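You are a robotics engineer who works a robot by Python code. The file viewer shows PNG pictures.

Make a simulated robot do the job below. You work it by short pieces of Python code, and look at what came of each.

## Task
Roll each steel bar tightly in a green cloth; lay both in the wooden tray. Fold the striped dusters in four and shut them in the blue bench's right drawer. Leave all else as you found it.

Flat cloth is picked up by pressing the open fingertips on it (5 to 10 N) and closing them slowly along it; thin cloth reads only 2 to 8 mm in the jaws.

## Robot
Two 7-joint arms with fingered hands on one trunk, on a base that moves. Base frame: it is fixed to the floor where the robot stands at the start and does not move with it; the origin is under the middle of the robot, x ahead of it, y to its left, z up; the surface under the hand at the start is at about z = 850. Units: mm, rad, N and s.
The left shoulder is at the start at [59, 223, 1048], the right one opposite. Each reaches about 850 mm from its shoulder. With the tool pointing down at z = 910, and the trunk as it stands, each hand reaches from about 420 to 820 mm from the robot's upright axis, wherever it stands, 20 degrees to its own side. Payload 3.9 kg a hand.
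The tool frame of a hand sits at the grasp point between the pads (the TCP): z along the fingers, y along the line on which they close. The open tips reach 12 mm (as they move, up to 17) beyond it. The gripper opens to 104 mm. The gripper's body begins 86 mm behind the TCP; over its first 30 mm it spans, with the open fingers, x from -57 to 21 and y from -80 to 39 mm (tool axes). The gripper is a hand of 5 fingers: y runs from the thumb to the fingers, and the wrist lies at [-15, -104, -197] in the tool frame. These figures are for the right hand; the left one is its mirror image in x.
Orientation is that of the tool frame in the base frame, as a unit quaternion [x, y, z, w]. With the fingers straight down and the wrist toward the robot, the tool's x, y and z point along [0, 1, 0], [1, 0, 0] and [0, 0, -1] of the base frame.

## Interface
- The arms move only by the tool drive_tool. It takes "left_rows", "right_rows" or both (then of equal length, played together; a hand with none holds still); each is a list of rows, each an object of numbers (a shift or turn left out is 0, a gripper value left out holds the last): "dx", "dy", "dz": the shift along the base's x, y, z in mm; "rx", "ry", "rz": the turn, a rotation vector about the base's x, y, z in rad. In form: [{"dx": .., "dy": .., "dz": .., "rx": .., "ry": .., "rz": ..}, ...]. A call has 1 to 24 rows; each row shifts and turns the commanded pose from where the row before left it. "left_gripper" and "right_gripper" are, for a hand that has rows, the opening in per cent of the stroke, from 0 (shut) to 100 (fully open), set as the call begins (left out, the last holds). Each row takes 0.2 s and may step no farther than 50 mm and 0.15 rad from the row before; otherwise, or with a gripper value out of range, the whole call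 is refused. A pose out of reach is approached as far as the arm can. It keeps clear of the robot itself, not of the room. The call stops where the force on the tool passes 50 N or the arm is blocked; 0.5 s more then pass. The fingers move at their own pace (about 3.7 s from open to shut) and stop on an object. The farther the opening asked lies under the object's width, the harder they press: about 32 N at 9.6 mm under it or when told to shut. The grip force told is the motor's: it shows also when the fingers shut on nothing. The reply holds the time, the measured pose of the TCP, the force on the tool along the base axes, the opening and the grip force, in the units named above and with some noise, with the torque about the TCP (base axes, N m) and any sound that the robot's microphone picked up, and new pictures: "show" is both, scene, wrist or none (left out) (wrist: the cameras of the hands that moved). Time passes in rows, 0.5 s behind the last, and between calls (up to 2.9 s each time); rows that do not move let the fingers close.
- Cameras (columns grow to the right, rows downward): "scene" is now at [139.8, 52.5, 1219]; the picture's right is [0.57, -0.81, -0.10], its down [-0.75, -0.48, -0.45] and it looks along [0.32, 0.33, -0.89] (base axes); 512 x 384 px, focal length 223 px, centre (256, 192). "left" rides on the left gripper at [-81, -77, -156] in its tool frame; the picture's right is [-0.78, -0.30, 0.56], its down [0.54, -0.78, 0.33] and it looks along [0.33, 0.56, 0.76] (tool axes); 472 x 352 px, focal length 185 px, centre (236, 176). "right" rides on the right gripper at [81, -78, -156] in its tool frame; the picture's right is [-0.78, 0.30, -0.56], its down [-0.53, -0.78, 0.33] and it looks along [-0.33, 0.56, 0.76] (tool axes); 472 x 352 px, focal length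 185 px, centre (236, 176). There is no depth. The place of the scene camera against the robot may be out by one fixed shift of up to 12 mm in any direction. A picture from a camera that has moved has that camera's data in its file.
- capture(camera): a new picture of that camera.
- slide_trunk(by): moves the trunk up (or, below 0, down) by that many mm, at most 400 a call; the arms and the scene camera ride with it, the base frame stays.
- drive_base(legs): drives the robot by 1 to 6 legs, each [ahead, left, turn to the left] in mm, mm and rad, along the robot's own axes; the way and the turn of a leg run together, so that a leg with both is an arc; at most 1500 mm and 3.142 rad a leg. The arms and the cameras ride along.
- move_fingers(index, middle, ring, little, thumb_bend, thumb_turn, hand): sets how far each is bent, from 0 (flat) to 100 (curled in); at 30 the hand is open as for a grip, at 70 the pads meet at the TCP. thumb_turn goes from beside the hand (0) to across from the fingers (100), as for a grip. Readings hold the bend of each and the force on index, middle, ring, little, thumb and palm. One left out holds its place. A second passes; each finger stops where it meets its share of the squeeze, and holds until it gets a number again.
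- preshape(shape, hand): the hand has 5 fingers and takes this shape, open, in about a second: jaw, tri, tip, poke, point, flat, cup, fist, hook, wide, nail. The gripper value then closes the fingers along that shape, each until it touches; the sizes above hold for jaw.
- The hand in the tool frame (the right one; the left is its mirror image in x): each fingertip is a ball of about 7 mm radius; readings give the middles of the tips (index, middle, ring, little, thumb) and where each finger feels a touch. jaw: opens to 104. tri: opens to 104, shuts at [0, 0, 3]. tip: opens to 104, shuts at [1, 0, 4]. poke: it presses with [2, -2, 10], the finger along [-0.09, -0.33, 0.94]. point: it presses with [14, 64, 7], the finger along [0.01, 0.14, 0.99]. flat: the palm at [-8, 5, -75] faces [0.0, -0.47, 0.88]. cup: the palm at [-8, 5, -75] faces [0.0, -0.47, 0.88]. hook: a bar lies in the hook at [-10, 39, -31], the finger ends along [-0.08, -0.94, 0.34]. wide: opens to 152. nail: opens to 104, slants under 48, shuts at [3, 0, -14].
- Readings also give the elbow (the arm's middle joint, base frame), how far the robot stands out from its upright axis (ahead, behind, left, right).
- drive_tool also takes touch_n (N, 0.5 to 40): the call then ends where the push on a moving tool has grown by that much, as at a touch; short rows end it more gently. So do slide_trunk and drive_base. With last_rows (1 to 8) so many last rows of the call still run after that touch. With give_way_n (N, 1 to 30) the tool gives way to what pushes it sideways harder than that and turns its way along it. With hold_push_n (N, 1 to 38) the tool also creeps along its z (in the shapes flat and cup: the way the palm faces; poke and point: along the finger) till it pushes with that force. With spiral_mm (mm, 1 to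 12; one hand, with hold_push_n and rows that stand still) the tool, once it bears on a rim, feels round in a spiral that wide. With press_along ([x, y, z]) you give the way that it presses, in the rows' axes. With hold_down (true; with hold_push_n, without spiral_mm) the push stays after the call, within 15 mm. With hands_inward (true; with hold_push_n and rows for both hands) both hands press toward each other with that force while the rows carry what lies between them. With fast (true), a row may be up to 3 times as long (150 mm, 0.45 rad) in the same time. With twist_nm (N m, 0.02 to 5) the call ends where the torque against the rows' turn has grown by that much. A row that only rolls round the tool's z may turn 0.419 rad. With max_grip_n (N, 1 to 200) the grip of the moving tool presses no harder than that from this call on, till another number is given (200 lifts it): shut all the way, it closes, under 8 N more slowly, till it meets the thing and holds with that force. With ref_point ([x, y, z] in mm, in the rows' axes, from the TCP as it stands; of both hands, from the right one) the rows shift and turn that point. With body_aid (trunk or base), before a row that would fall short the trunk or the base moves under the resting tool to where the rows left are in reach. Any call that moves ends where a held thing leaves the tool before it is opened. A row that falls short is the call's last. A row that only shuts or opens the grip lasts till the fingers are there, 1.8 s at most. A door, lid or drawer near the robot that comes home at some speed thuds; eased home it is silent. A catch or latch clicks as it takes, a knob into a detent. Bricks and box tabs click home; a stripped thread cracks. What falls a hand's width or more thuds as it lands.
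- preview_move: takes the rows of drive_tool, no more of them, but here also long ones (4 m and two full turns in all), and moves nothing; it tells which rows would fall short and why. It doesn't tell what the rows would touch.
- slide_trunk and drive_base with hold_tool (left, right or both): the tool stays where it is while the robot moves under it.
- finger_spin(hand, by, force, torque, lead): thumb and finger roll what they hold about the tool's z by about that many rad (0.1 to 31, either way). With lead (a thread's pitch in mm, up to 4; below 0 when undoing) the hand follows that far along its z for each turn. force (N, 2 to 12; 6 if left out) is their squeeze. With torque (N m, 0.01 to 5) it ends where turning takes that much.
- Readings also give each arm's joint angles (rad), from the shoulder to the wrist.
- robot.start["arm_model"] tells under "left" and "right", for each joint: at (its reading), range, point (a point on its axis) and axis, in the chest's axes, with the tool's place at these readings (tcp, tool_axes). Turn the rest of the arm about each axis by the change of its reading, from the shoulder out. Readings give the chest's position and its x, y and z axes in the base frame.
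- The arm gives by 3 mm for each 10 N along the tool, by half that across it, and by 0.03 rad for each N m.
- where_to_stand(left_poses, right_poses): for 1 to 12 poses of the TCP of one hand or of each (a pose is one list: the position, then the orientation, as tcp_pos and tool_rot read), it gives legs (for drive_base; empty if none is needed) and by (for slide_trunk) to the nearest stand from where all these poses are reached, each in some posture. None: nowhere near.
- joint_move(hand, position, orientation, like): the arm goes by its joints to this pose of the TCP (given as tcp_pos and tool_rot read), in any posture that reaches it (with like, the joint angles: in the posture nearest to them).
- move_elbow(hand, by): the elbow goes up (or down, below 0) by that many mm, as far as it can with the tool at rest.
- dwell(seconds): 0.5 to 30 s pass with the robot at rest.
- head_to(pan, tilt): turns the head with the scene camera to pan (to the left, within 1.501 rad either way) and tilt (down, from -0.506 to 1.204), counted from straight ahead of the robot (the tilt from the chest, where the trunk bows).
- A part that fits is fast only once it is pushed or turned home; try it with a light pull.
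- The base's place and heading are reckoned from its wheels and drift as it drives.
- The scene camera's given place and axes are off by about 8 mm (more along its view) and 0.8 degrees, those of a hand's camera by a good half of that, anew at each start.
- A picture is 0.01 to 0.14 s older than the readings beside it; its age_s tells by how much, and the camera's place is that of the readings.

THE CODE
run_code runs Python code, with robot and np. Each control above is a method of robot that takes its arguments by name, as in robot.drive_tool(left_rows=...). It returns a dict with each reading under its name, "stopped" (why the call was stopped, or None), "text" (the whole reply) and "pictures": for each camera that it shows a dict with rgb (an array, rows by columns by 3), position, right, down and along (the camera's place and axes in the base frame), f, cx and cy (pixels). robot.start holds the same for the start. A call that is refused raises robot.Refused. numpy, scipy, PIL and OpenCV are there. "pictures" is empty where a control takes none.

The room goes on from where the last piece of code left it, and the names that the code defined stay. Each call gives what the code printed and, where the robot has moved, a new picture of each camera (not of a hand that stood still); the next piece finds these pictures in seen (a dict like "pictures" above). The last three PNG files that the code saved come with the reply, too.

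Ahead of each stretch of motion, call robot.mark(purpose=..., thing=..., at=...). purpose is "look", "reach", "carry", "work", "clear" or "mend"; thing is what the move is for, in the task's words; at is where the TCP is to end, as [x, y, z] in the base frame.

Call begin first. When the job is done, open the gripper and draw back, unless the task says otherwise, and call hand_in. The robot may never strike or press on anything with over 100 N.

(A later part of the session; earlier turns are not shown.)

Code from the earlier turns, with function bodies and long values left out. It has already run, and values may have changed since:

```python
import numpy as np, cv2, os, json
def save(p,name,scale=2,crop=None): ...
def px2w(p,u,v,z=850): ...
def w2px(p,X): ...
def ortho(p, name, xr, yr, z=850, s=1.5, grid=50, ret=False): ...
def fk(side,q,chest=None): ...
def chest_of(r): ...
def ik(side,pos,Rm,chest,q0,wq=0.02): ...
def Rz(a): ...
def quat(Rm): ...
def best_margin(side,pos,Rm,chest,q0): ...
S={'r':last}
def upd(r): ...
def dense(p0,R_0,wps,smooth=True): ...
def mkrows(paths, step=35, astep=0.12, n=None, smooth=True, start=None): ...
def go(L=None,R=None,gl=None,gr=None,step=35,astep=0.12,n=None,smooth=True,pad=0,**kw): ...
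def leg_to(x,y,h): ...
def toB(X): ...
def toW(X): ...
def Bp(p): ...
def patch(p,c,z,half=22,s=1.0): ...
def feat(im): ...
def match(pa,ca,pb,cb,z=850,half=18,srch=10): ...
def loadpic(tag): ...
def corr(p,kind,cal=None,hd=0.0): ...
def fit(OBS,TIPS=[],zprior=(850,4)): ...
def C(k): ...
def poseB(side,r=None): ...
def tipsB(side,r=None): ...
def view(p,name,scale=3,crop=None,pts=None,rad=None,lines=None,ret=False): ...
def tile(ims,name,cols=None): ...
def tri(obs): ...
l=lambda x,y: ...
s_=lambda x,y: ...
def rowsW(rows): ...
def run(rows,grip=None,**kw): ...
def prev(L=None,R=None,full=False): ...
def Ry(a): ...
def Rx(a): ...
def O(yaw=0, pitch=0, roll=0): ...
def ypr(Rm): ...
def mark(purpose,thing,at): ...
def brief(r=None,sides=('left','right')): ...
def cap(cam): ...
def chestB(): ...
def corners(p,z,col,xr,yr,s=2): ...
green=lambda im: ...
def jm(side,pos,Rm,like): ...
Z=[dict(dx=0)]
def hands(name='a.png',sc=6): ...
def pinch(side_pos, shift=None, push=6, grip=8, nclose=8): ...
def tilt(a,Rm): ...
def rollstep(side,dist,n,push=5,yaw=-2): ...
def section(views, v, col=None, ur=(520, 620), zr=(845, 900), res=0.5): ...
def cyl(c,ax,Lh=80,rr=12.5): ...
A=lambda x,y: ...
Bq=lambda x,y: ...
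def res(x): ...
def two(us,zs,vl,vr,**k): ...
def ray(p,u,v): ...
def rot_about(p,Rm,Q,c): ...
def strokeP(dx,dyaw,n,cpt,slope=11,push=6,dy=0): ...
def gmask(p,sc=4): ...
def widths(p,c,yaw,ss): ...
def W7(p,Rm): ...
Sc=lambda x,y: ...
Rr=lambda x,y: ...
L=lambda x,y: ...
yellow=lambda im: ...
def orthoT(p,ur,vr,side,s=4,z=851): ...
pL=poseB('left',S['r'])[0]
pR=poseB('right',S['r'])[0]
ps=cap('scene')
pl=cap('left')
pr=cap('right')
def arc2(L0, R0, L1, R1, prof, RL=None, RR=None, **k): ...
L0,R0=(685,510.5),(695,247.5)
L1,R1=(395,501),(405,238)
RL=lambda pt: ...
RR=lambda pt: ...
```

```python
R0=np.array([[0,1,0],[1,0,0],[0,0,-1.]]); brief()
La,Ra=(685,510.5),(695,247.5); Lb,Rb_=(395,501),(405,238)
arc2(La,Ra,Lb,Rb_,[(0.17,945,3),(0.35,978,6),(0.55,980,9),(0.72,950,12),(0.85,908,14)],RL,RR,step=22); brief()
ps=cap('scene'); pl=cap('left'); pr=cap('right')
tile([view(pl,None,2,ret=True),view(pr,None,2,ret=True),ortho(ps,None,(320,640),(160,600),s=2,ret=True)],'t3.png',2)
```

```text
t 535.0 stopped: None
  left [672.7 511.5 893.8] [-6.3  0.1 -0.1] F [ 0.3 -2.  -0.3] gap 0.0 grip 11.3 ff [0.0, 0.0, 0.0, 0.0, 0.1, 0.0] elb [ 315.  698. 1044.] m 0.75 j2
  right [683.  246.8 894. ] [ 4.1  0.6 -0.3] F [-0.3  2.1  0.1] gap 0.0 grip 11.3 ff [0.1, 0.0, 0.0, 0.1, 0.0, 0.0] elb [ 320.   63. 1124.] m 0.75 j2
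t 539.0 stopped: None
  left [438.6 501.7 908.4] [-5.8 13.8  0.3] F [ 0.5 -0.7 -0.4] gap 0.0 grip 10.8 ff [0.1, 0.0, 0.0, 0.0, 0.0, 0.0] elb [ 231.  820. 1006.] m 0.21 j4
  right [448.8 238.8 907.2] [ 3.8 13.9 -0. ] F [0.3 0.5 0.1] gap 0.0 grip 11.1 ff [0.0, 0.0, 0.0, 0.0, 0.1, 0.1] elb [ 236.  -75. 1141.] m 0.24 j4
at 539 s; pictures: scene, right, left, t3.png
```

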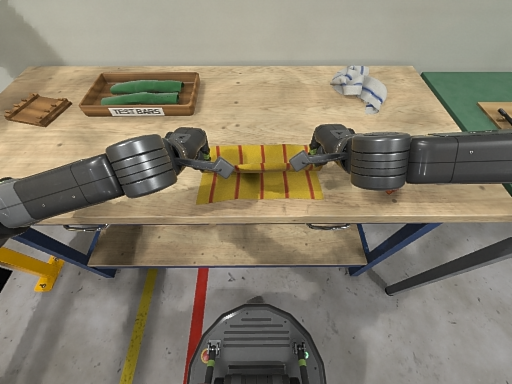

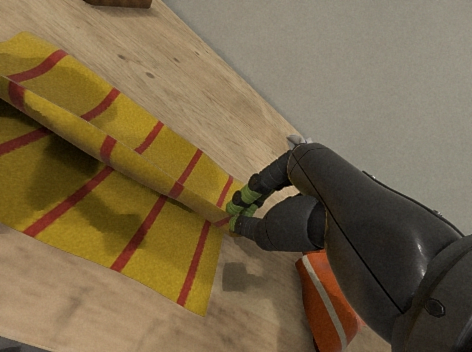

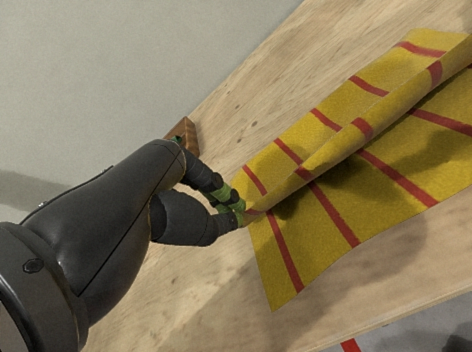

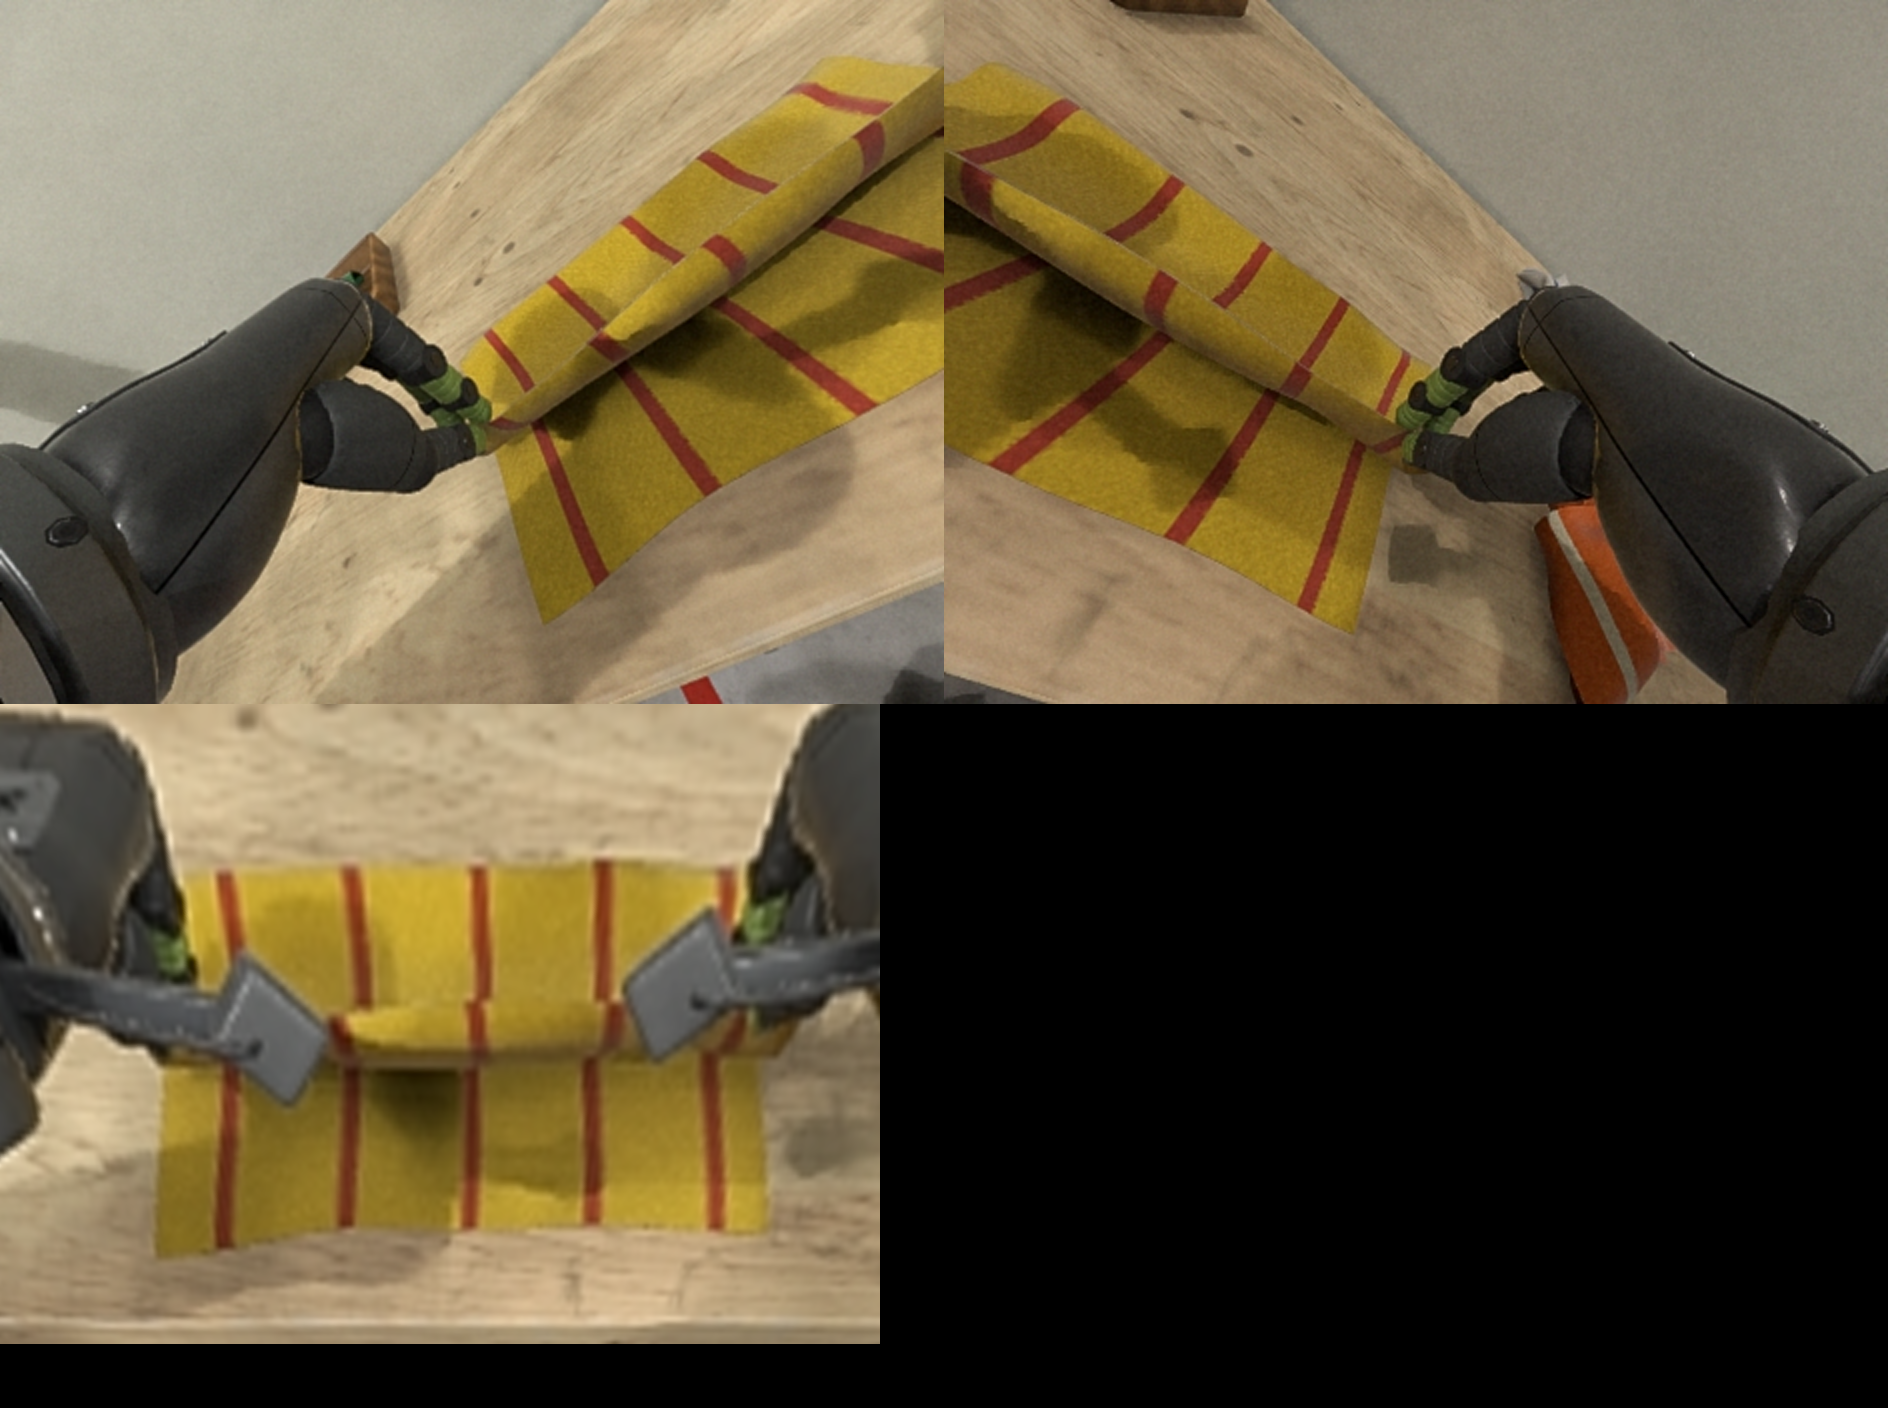

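```python
go(L=[([426,501,886],RL(14)),([420,501,870],RL(12))],R=[([435,238,886],RR(14)),([429,238,870],RR(12))],step=12,pad=1); brief()
ps=cap('scene'); pl=cap('left'); pr=cap('right')
a1=view(pl,None,2,ret=True); a2=view(pr,None,2,ret=True)
mark('clear','yellow striped duster',[380,501,900])
run({'left':Z*3,'right':Z*3},{'left':30,'right':30})
ps=cap('scene'); pl=cap('left'); pr=cap('right')
tile([a1,a2,view(pl,None,2,ret=True),view(pr,None,2,ret=True)],'t3.png',2)
```

```text
t 540.1 stopped: None
  left [419.6 500.9 869.5] [-6.  12.1 -0.4] F [ 0.3 -0.7 -0.3] gap 0.0 grip 11.2 ff [0.0, 0.0, 0.0, 0.0, 0.0, 0.0] elb [215. 824. 987.] m 0.19 j4
  right [429.3 237.8 869.8] [ 3.9 12.   0.1] F [-0.1  0.4  0.3] gap 0.0 grip 11.3 ff [0.1, 0.1, 0.0, 0.1, 0.1, 0.0] elb [ 237.  -77. 1119.] m 0.21 j4
at 542 s; pictures: scene, right, left, t3.png
```

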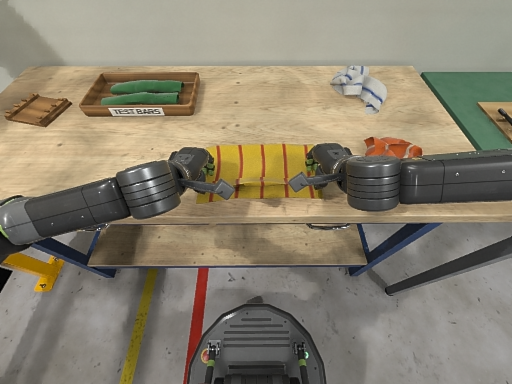

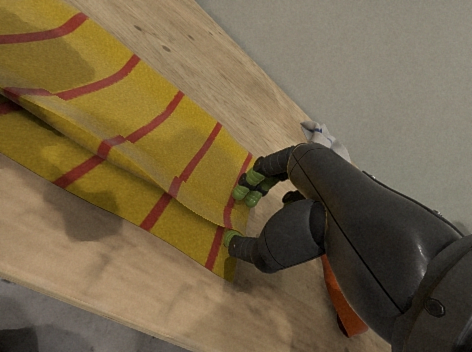

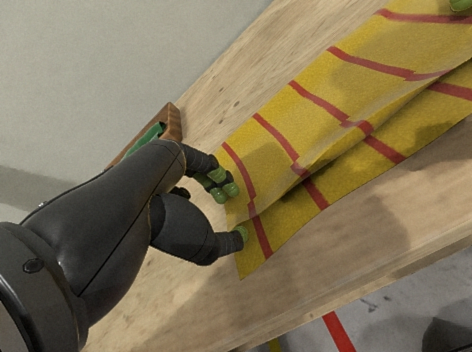

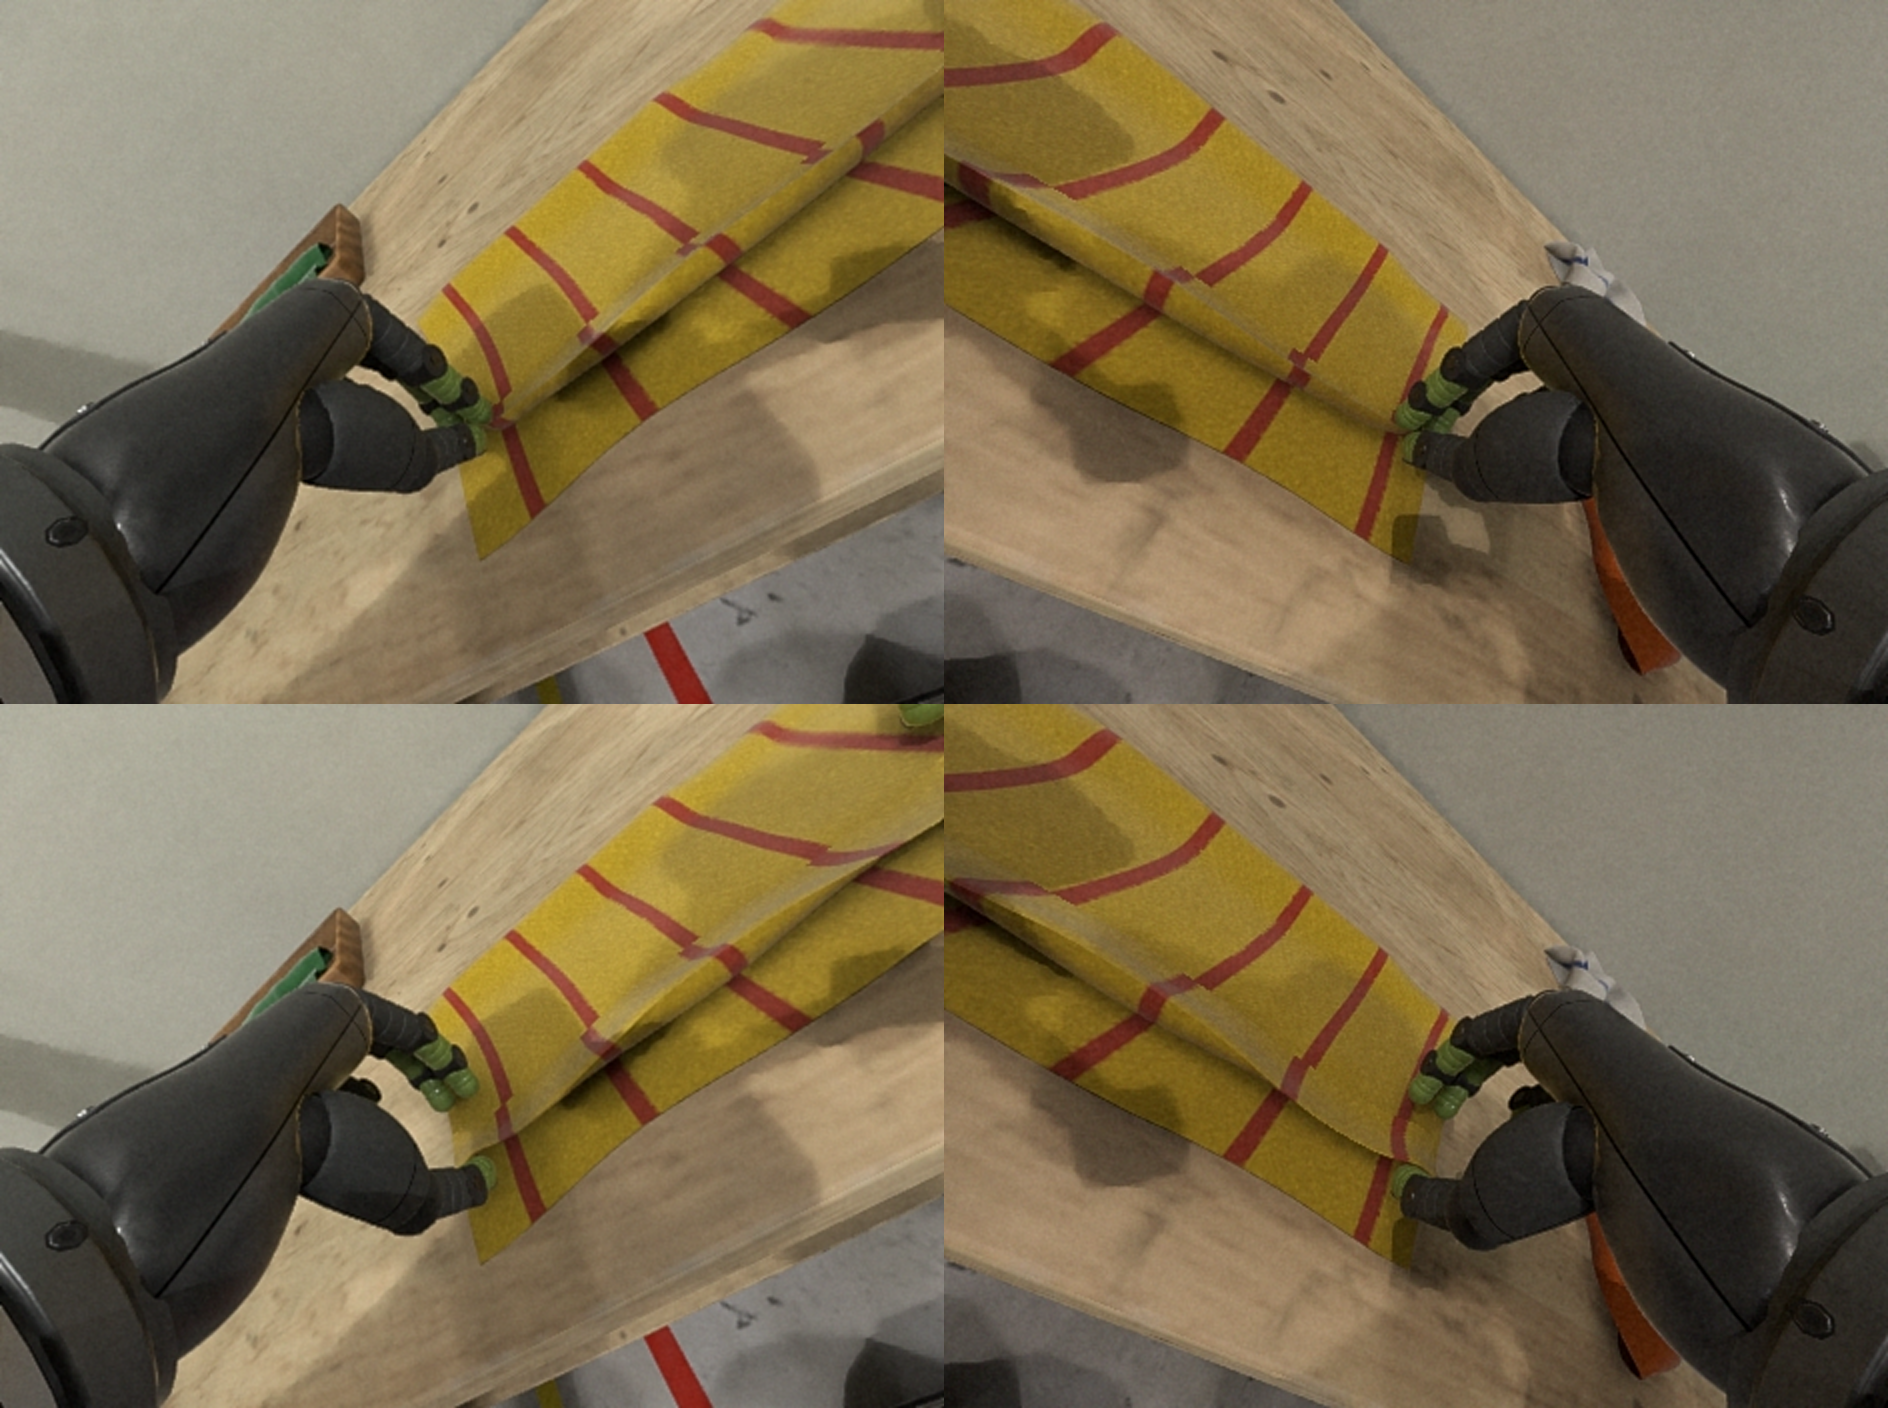

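```python
view(pl,'a1.png',6,crop=(200,60,440,290)); view(pr,'a2.png',6,crop=(32,60,272,290))
tile([orthoT(pl,(340,580),(330,560),['left'],s=4,z=855),orthoT(pr,(340,580),(190,420),['right'],s=4,z=855)],'t.png')
```

```text
at 542 s; pictures: a1.png, a2.png, t.png
```

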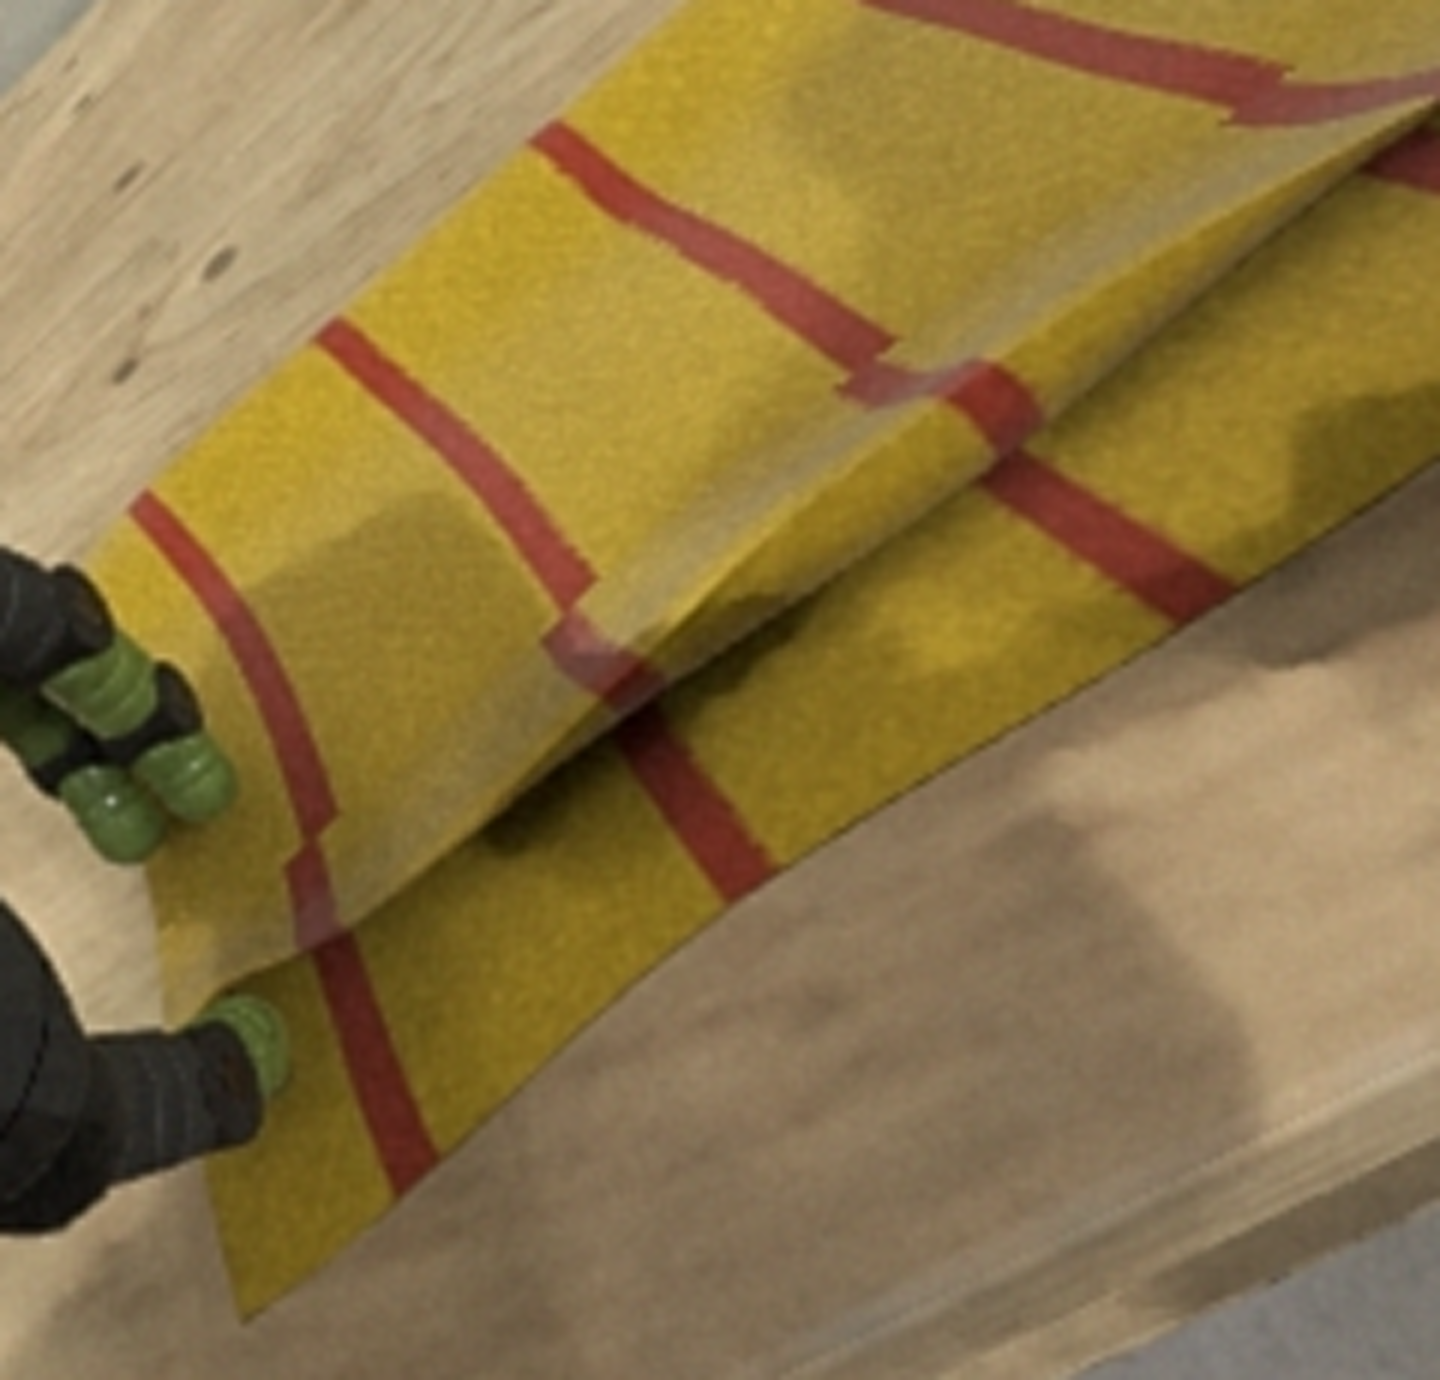

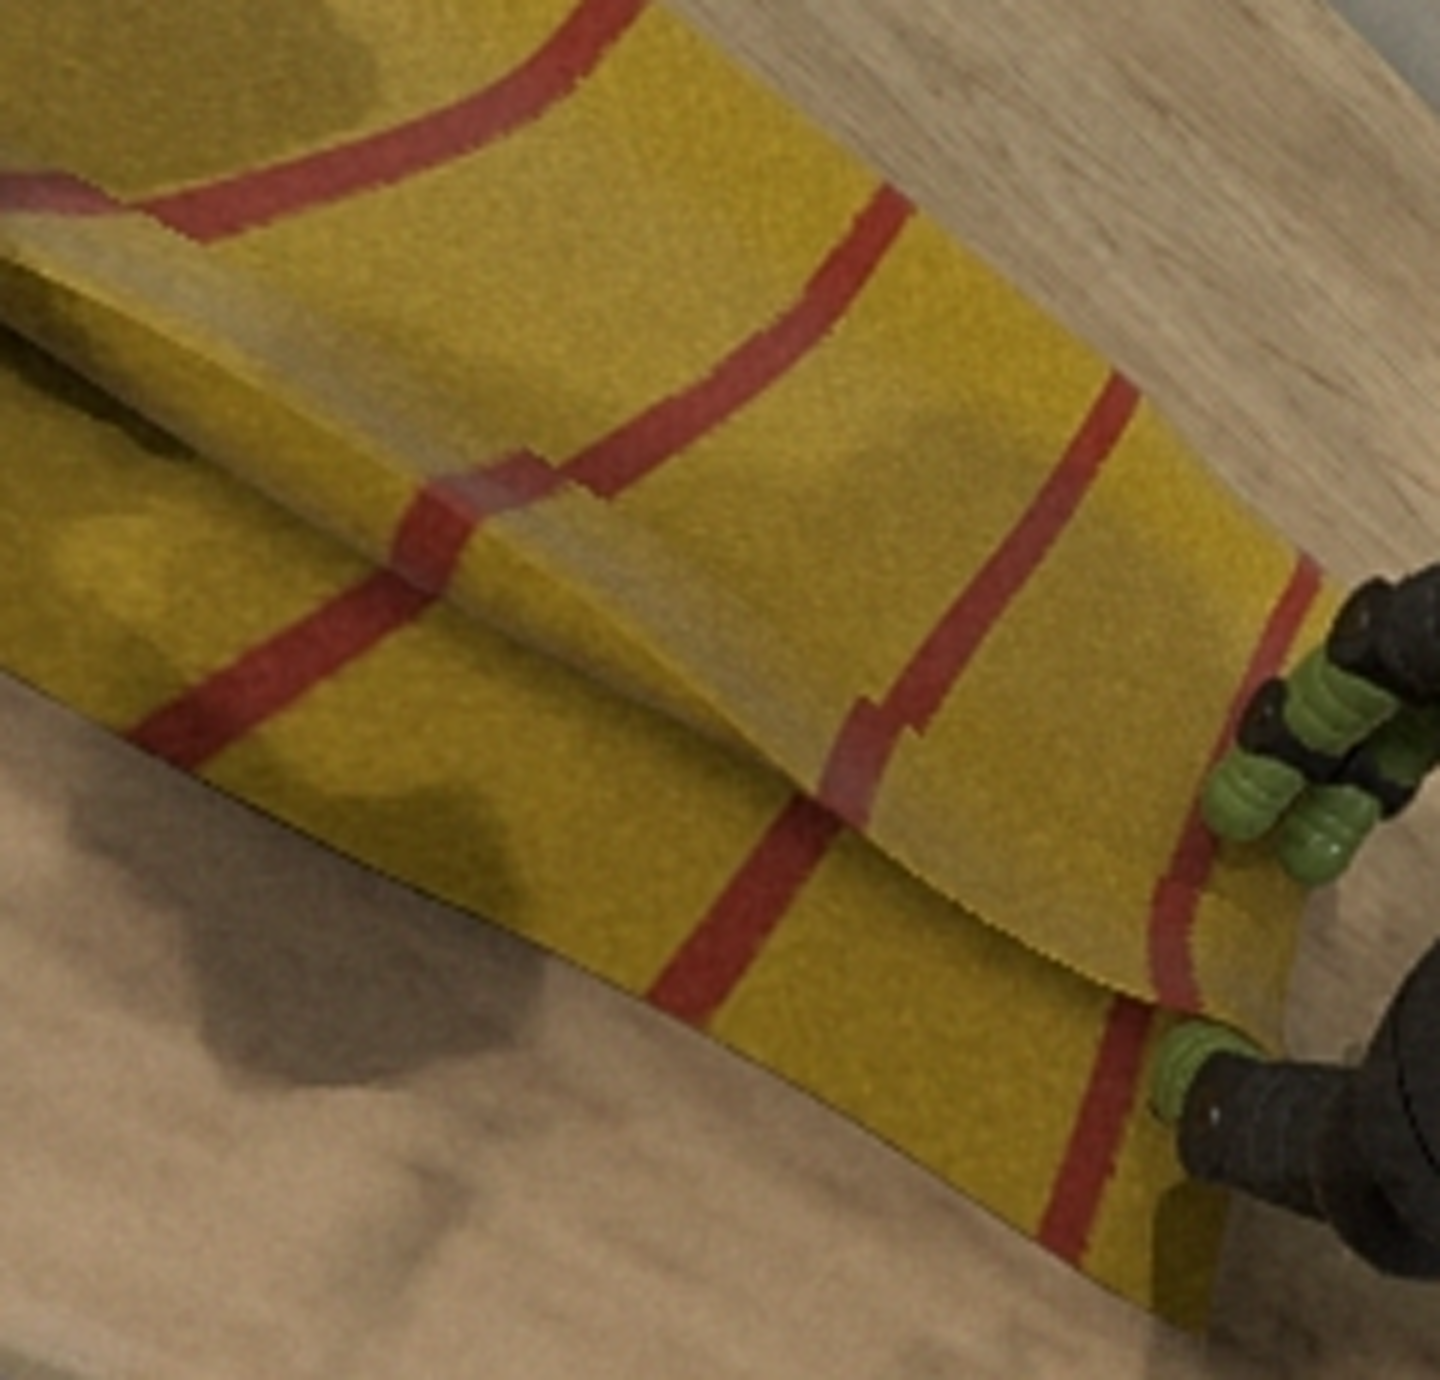

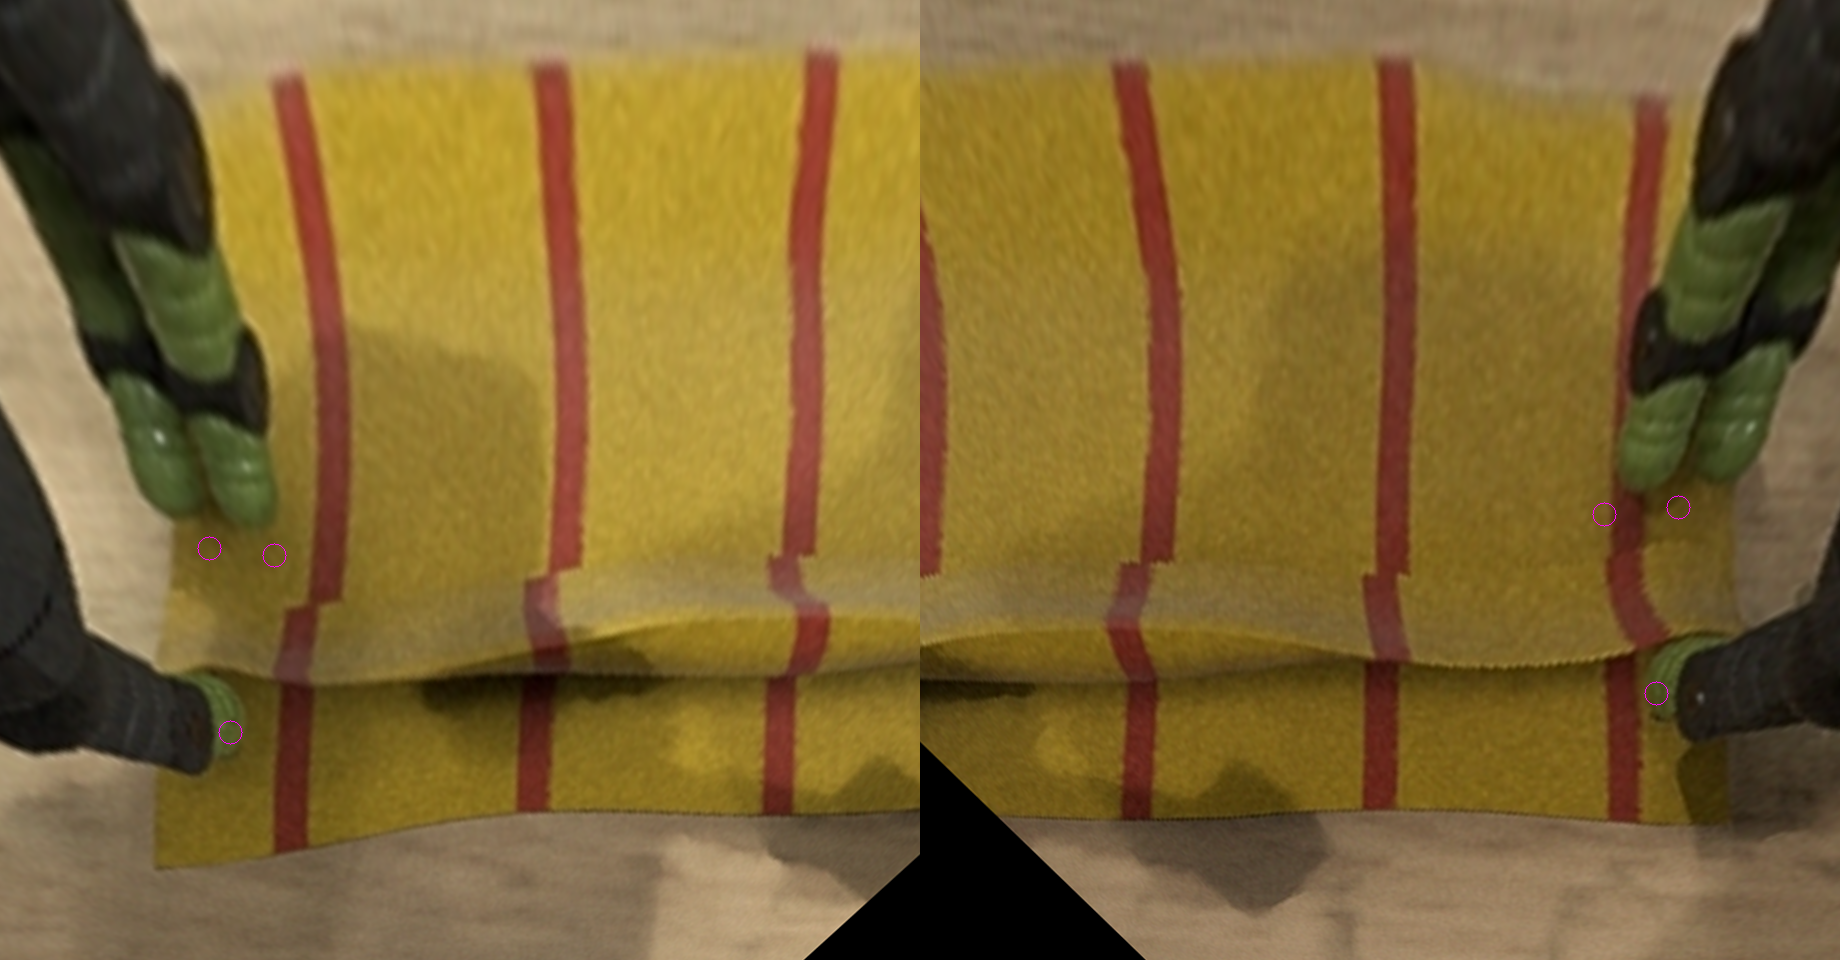

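```python
La_=lambda x,y:(200+x/6,60+y/6); Ra_=lambda x,y:(32+x/6,60+y/6)
print('edge3',tri([(pl,La_(858,380)),(pr,Ra_(545,466))]))
print('crease3',tri([(pl,La_(970,378)),(pr,Ra_(452,497))]))
print('under3',tri([(pl,La_(1015,445)),(pr,Ra_(415,580))]))
print('flap3 near cuff',tri([(pl,La_(875,355)),(pr,Ra_(590,482))]))
print('fold3',tri([(pl,La_(545,130)),(pr,Ra_(900,195))]))
print('bottom edge3',tri([(pl,La_(1207,603)),(pr,Ra_(160,752))]))
print('edge4',tri([(pl,La_(1255,102)),(pr,Ra_(872,703))]))
print('edge2',tri([(pl,La_(557,630)),(pr,Ra_(100,190))]))
view(ps,'s.png',8,crop=(185,135,335,215))
```

```text
edge3 (array([437.33165376, 365.59203997, 856.88979974]), [array([0.2, 0.2]), array([ 0.2, -0.3])])
crease3 (array([412.77679567, 363.95880402, 871.33522686]), [array([-0., -0.]), array([-0.,  0.])])
under3 (array([408.0804334 , 362.99040892, 859.26689864]), [array([0.4, 0.3]), array([ 0.3, -0.4])])
flap3 near cuff (array([440.76401824, 360.38466739, 855.53452937]), [array([0.2, 0.2]), array([ 0.2, -0.3])])
fold3 (array([536.67964421, 362.0164718 , 871.31866401]), [array([0.1, 0.1]), array([ 0.1, -0.1])])
bottom edge3 (array([375.87310256, 365.7748434 , 855.9293205 ]), [array([0.8, 0.6]), array([ 0.7, -0.8])])
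edge4 (array([432.08247865, 307.44520897, 860.21045544]), [array([0.1, 0.1]), array([ 0. , -0.1])])
edge2 (array([433.24659603, 425.43282542, 856.56885713]), [array([-0.1, -0.1]), array([-0.1,  0.1])])
at 542 s; pictures: s.png
```

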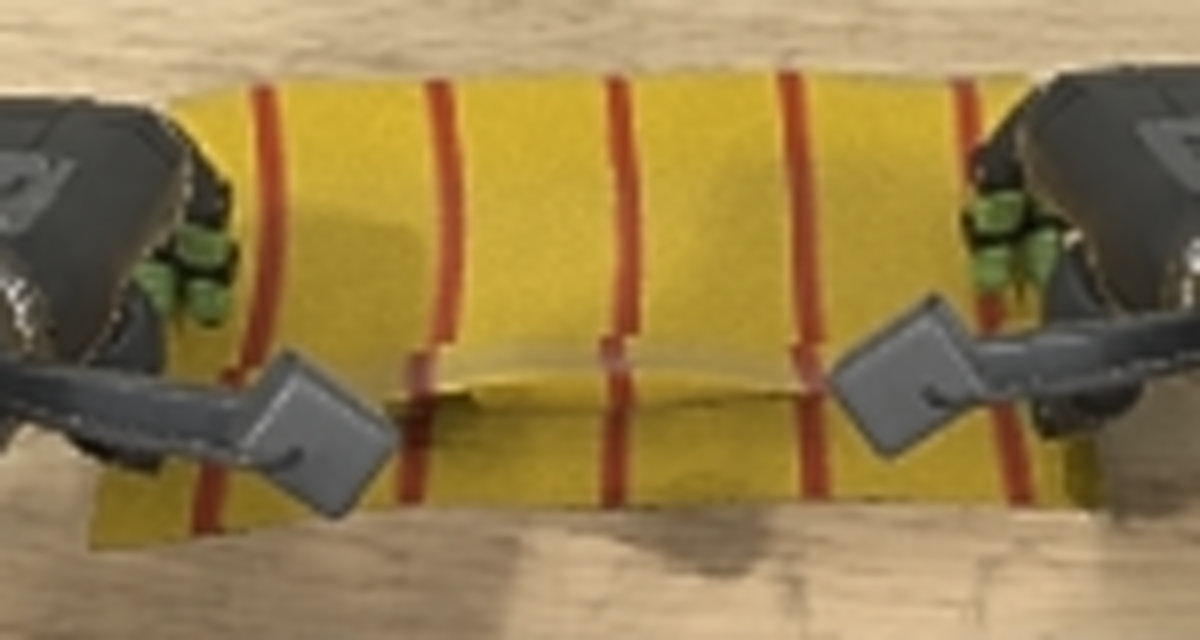

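```python
mark('work','yellow striped duster',[350,490,870])
go(L=[([424,492,871],O(-6,-6))],R=[([431,250,871],O(4,-6))],n=3)
go(L=[([424,492,867.5],O(-6,-6)),([384,492,867.5],O(-6,-7))],R=[([431,250,867.5],O(4,-6)),([391,250,867.5],O(4,-7))],step=8,pad=2); brief()
print(tipsB('left').round(1)[[0,1,4]].tolist(),tipsB('right').round(1)[[0,1,4]].tolist())
ps=cap('scene'); pl=cap('left'); pr=cap('right')
tile([orthoT(pl,(320,560),(330,560),['left'],s=4,z=853),orthoT(pr,(320,560),(190,420),['right'],s=4,z=853)],'t.png')
```

```text
t 544.5 stopped: None
  left [383.7 492.  867.6] [-6.  -6.6  0.1] F [ 0.2  0.1 -0.3] gap 32.0 grip 0.1 ff [0.0, 0.0, 0.1, 0.0, 0.0, 0.0] elb [243. 802. 999.] m 0.27 j4
  right [390.4 249.1 868. ] [ 3.7 -6.7  0.1] F [0.  0.  0.5] gap 32.0 grip 0.2 ff [0.1, 0.0, 0.0, 0.0, 0.0, 0.1] elb [ 250.  -61. 1142.] m 0.28 j4
[[404.3, 482.7, 861.1], [406.7, 498.9, 861.0], [359.6, 493.6, 867.5]] [[411.3, 260.0, 860.9], [413.1, 241.5, 861.1], [366.3, 247.2, 867.8]]
at 545 s; pictures: scene, right, left, t.png
```

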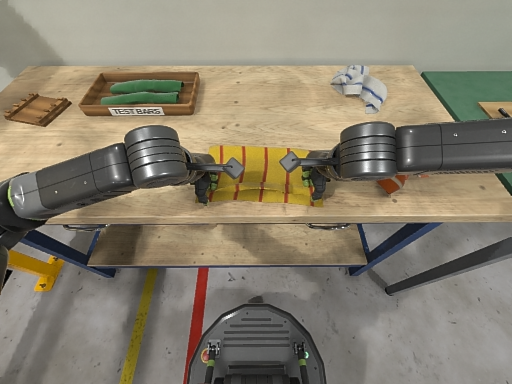

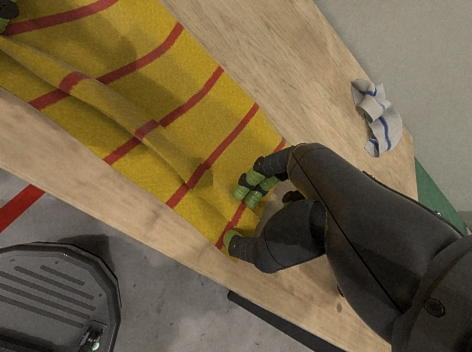

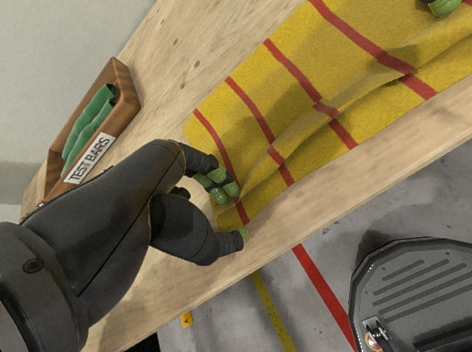

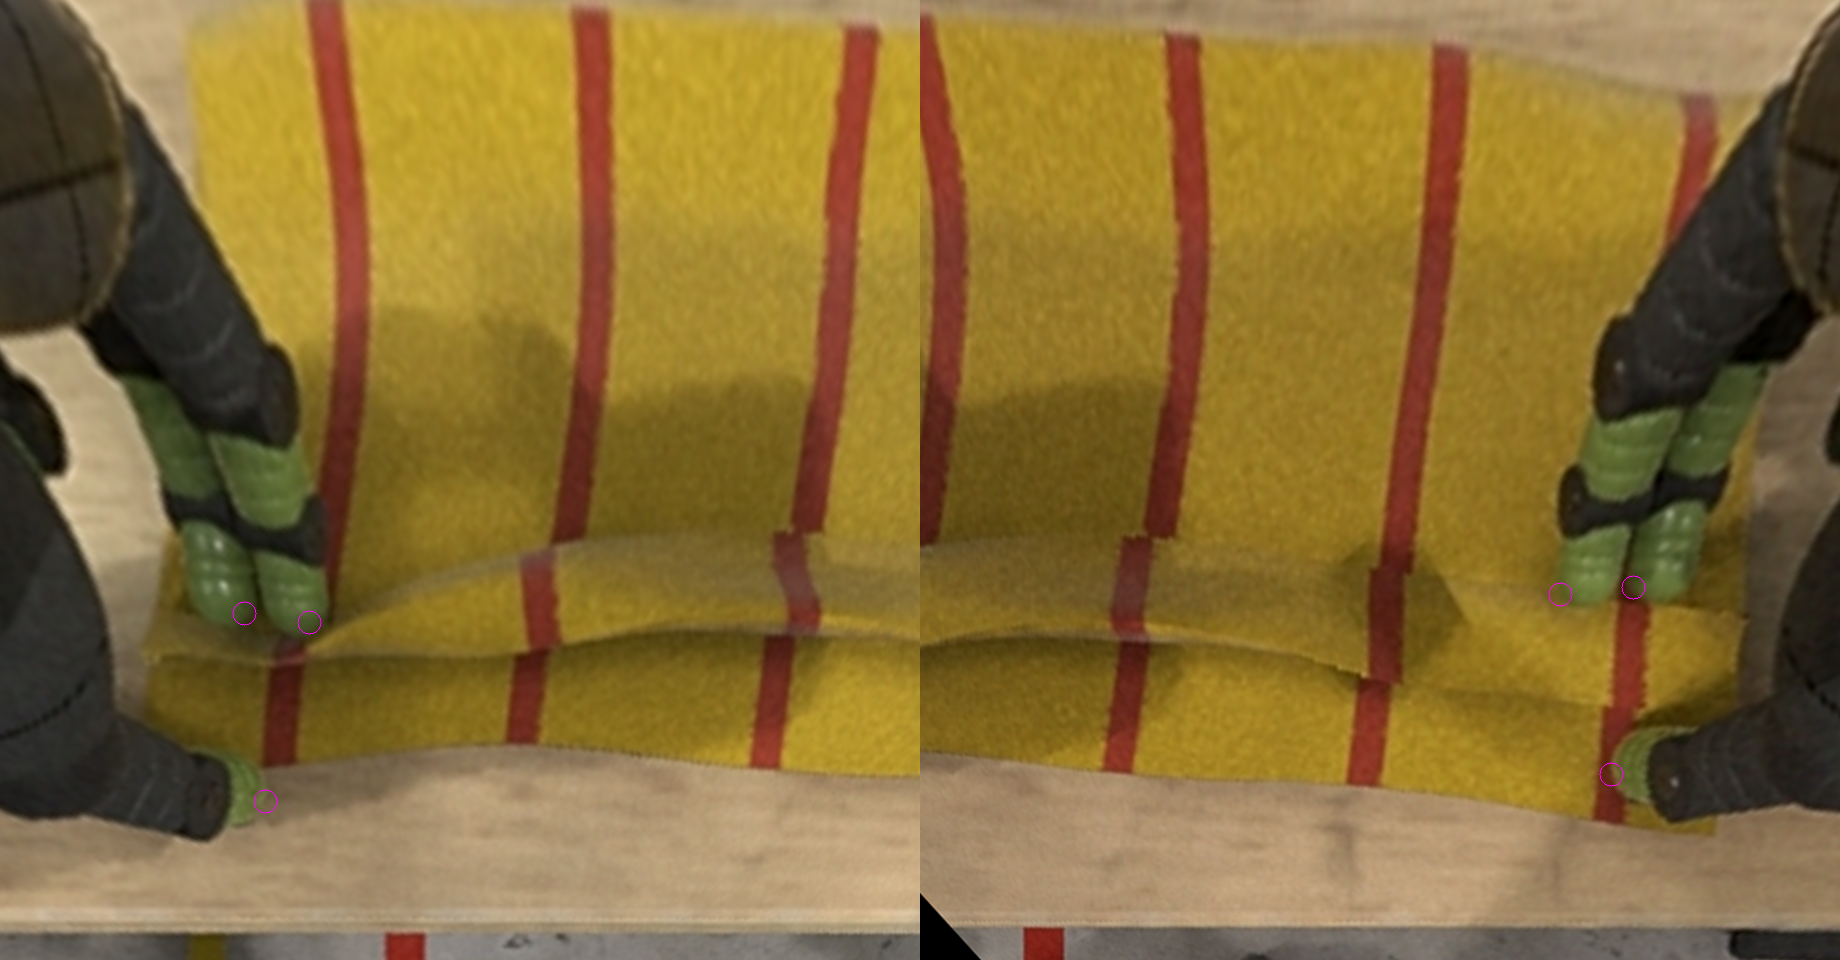

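```python
go(L=[([362,484,870],O(-8,-9)),([345,476,870],O(-10,-11))],step=8,pad=1); brief()
print(tipsB('left').round(1)[[0,1,4]].tolist())
ps=cap('scene'); pl=cap('left'); pr=cap('right')
tile([orthoT(pl,(320,560),(330,560),['left'],s=4,z=853),orthoT(pr,(320,560),(190,420),['right'],s=4,z=853)],'t.png')
```

```text
t 546.2 stopped: None
  left [345.  475.8 870.3] [ -9.9 -11.1  -0.2] F [ 0.5 -0.3 -0.4] gap 32.0 grip 0.1 ff [0.0, 0.0, 0.1, 0.0, 0.1, 0.1] elb [251. 790. 996.] m 0.21 j4
  right [390.3 249.2 868.1] [ 3.7 -6.7  0.1] F [-0.1  0.   0.2] gap 32.0 grip 0.0 ff [0.0, 0.1, 0.1, 0.0, 0.0, 0.0] elb [ 250.  -61. 1142.] m 0.28 j4
[[364.3, 465.2, 862.1], [367.8, 481.1, 862.0], [321.1, 478.9, 872.1]]
at 546 s; pictures: scene, left, t.png
```

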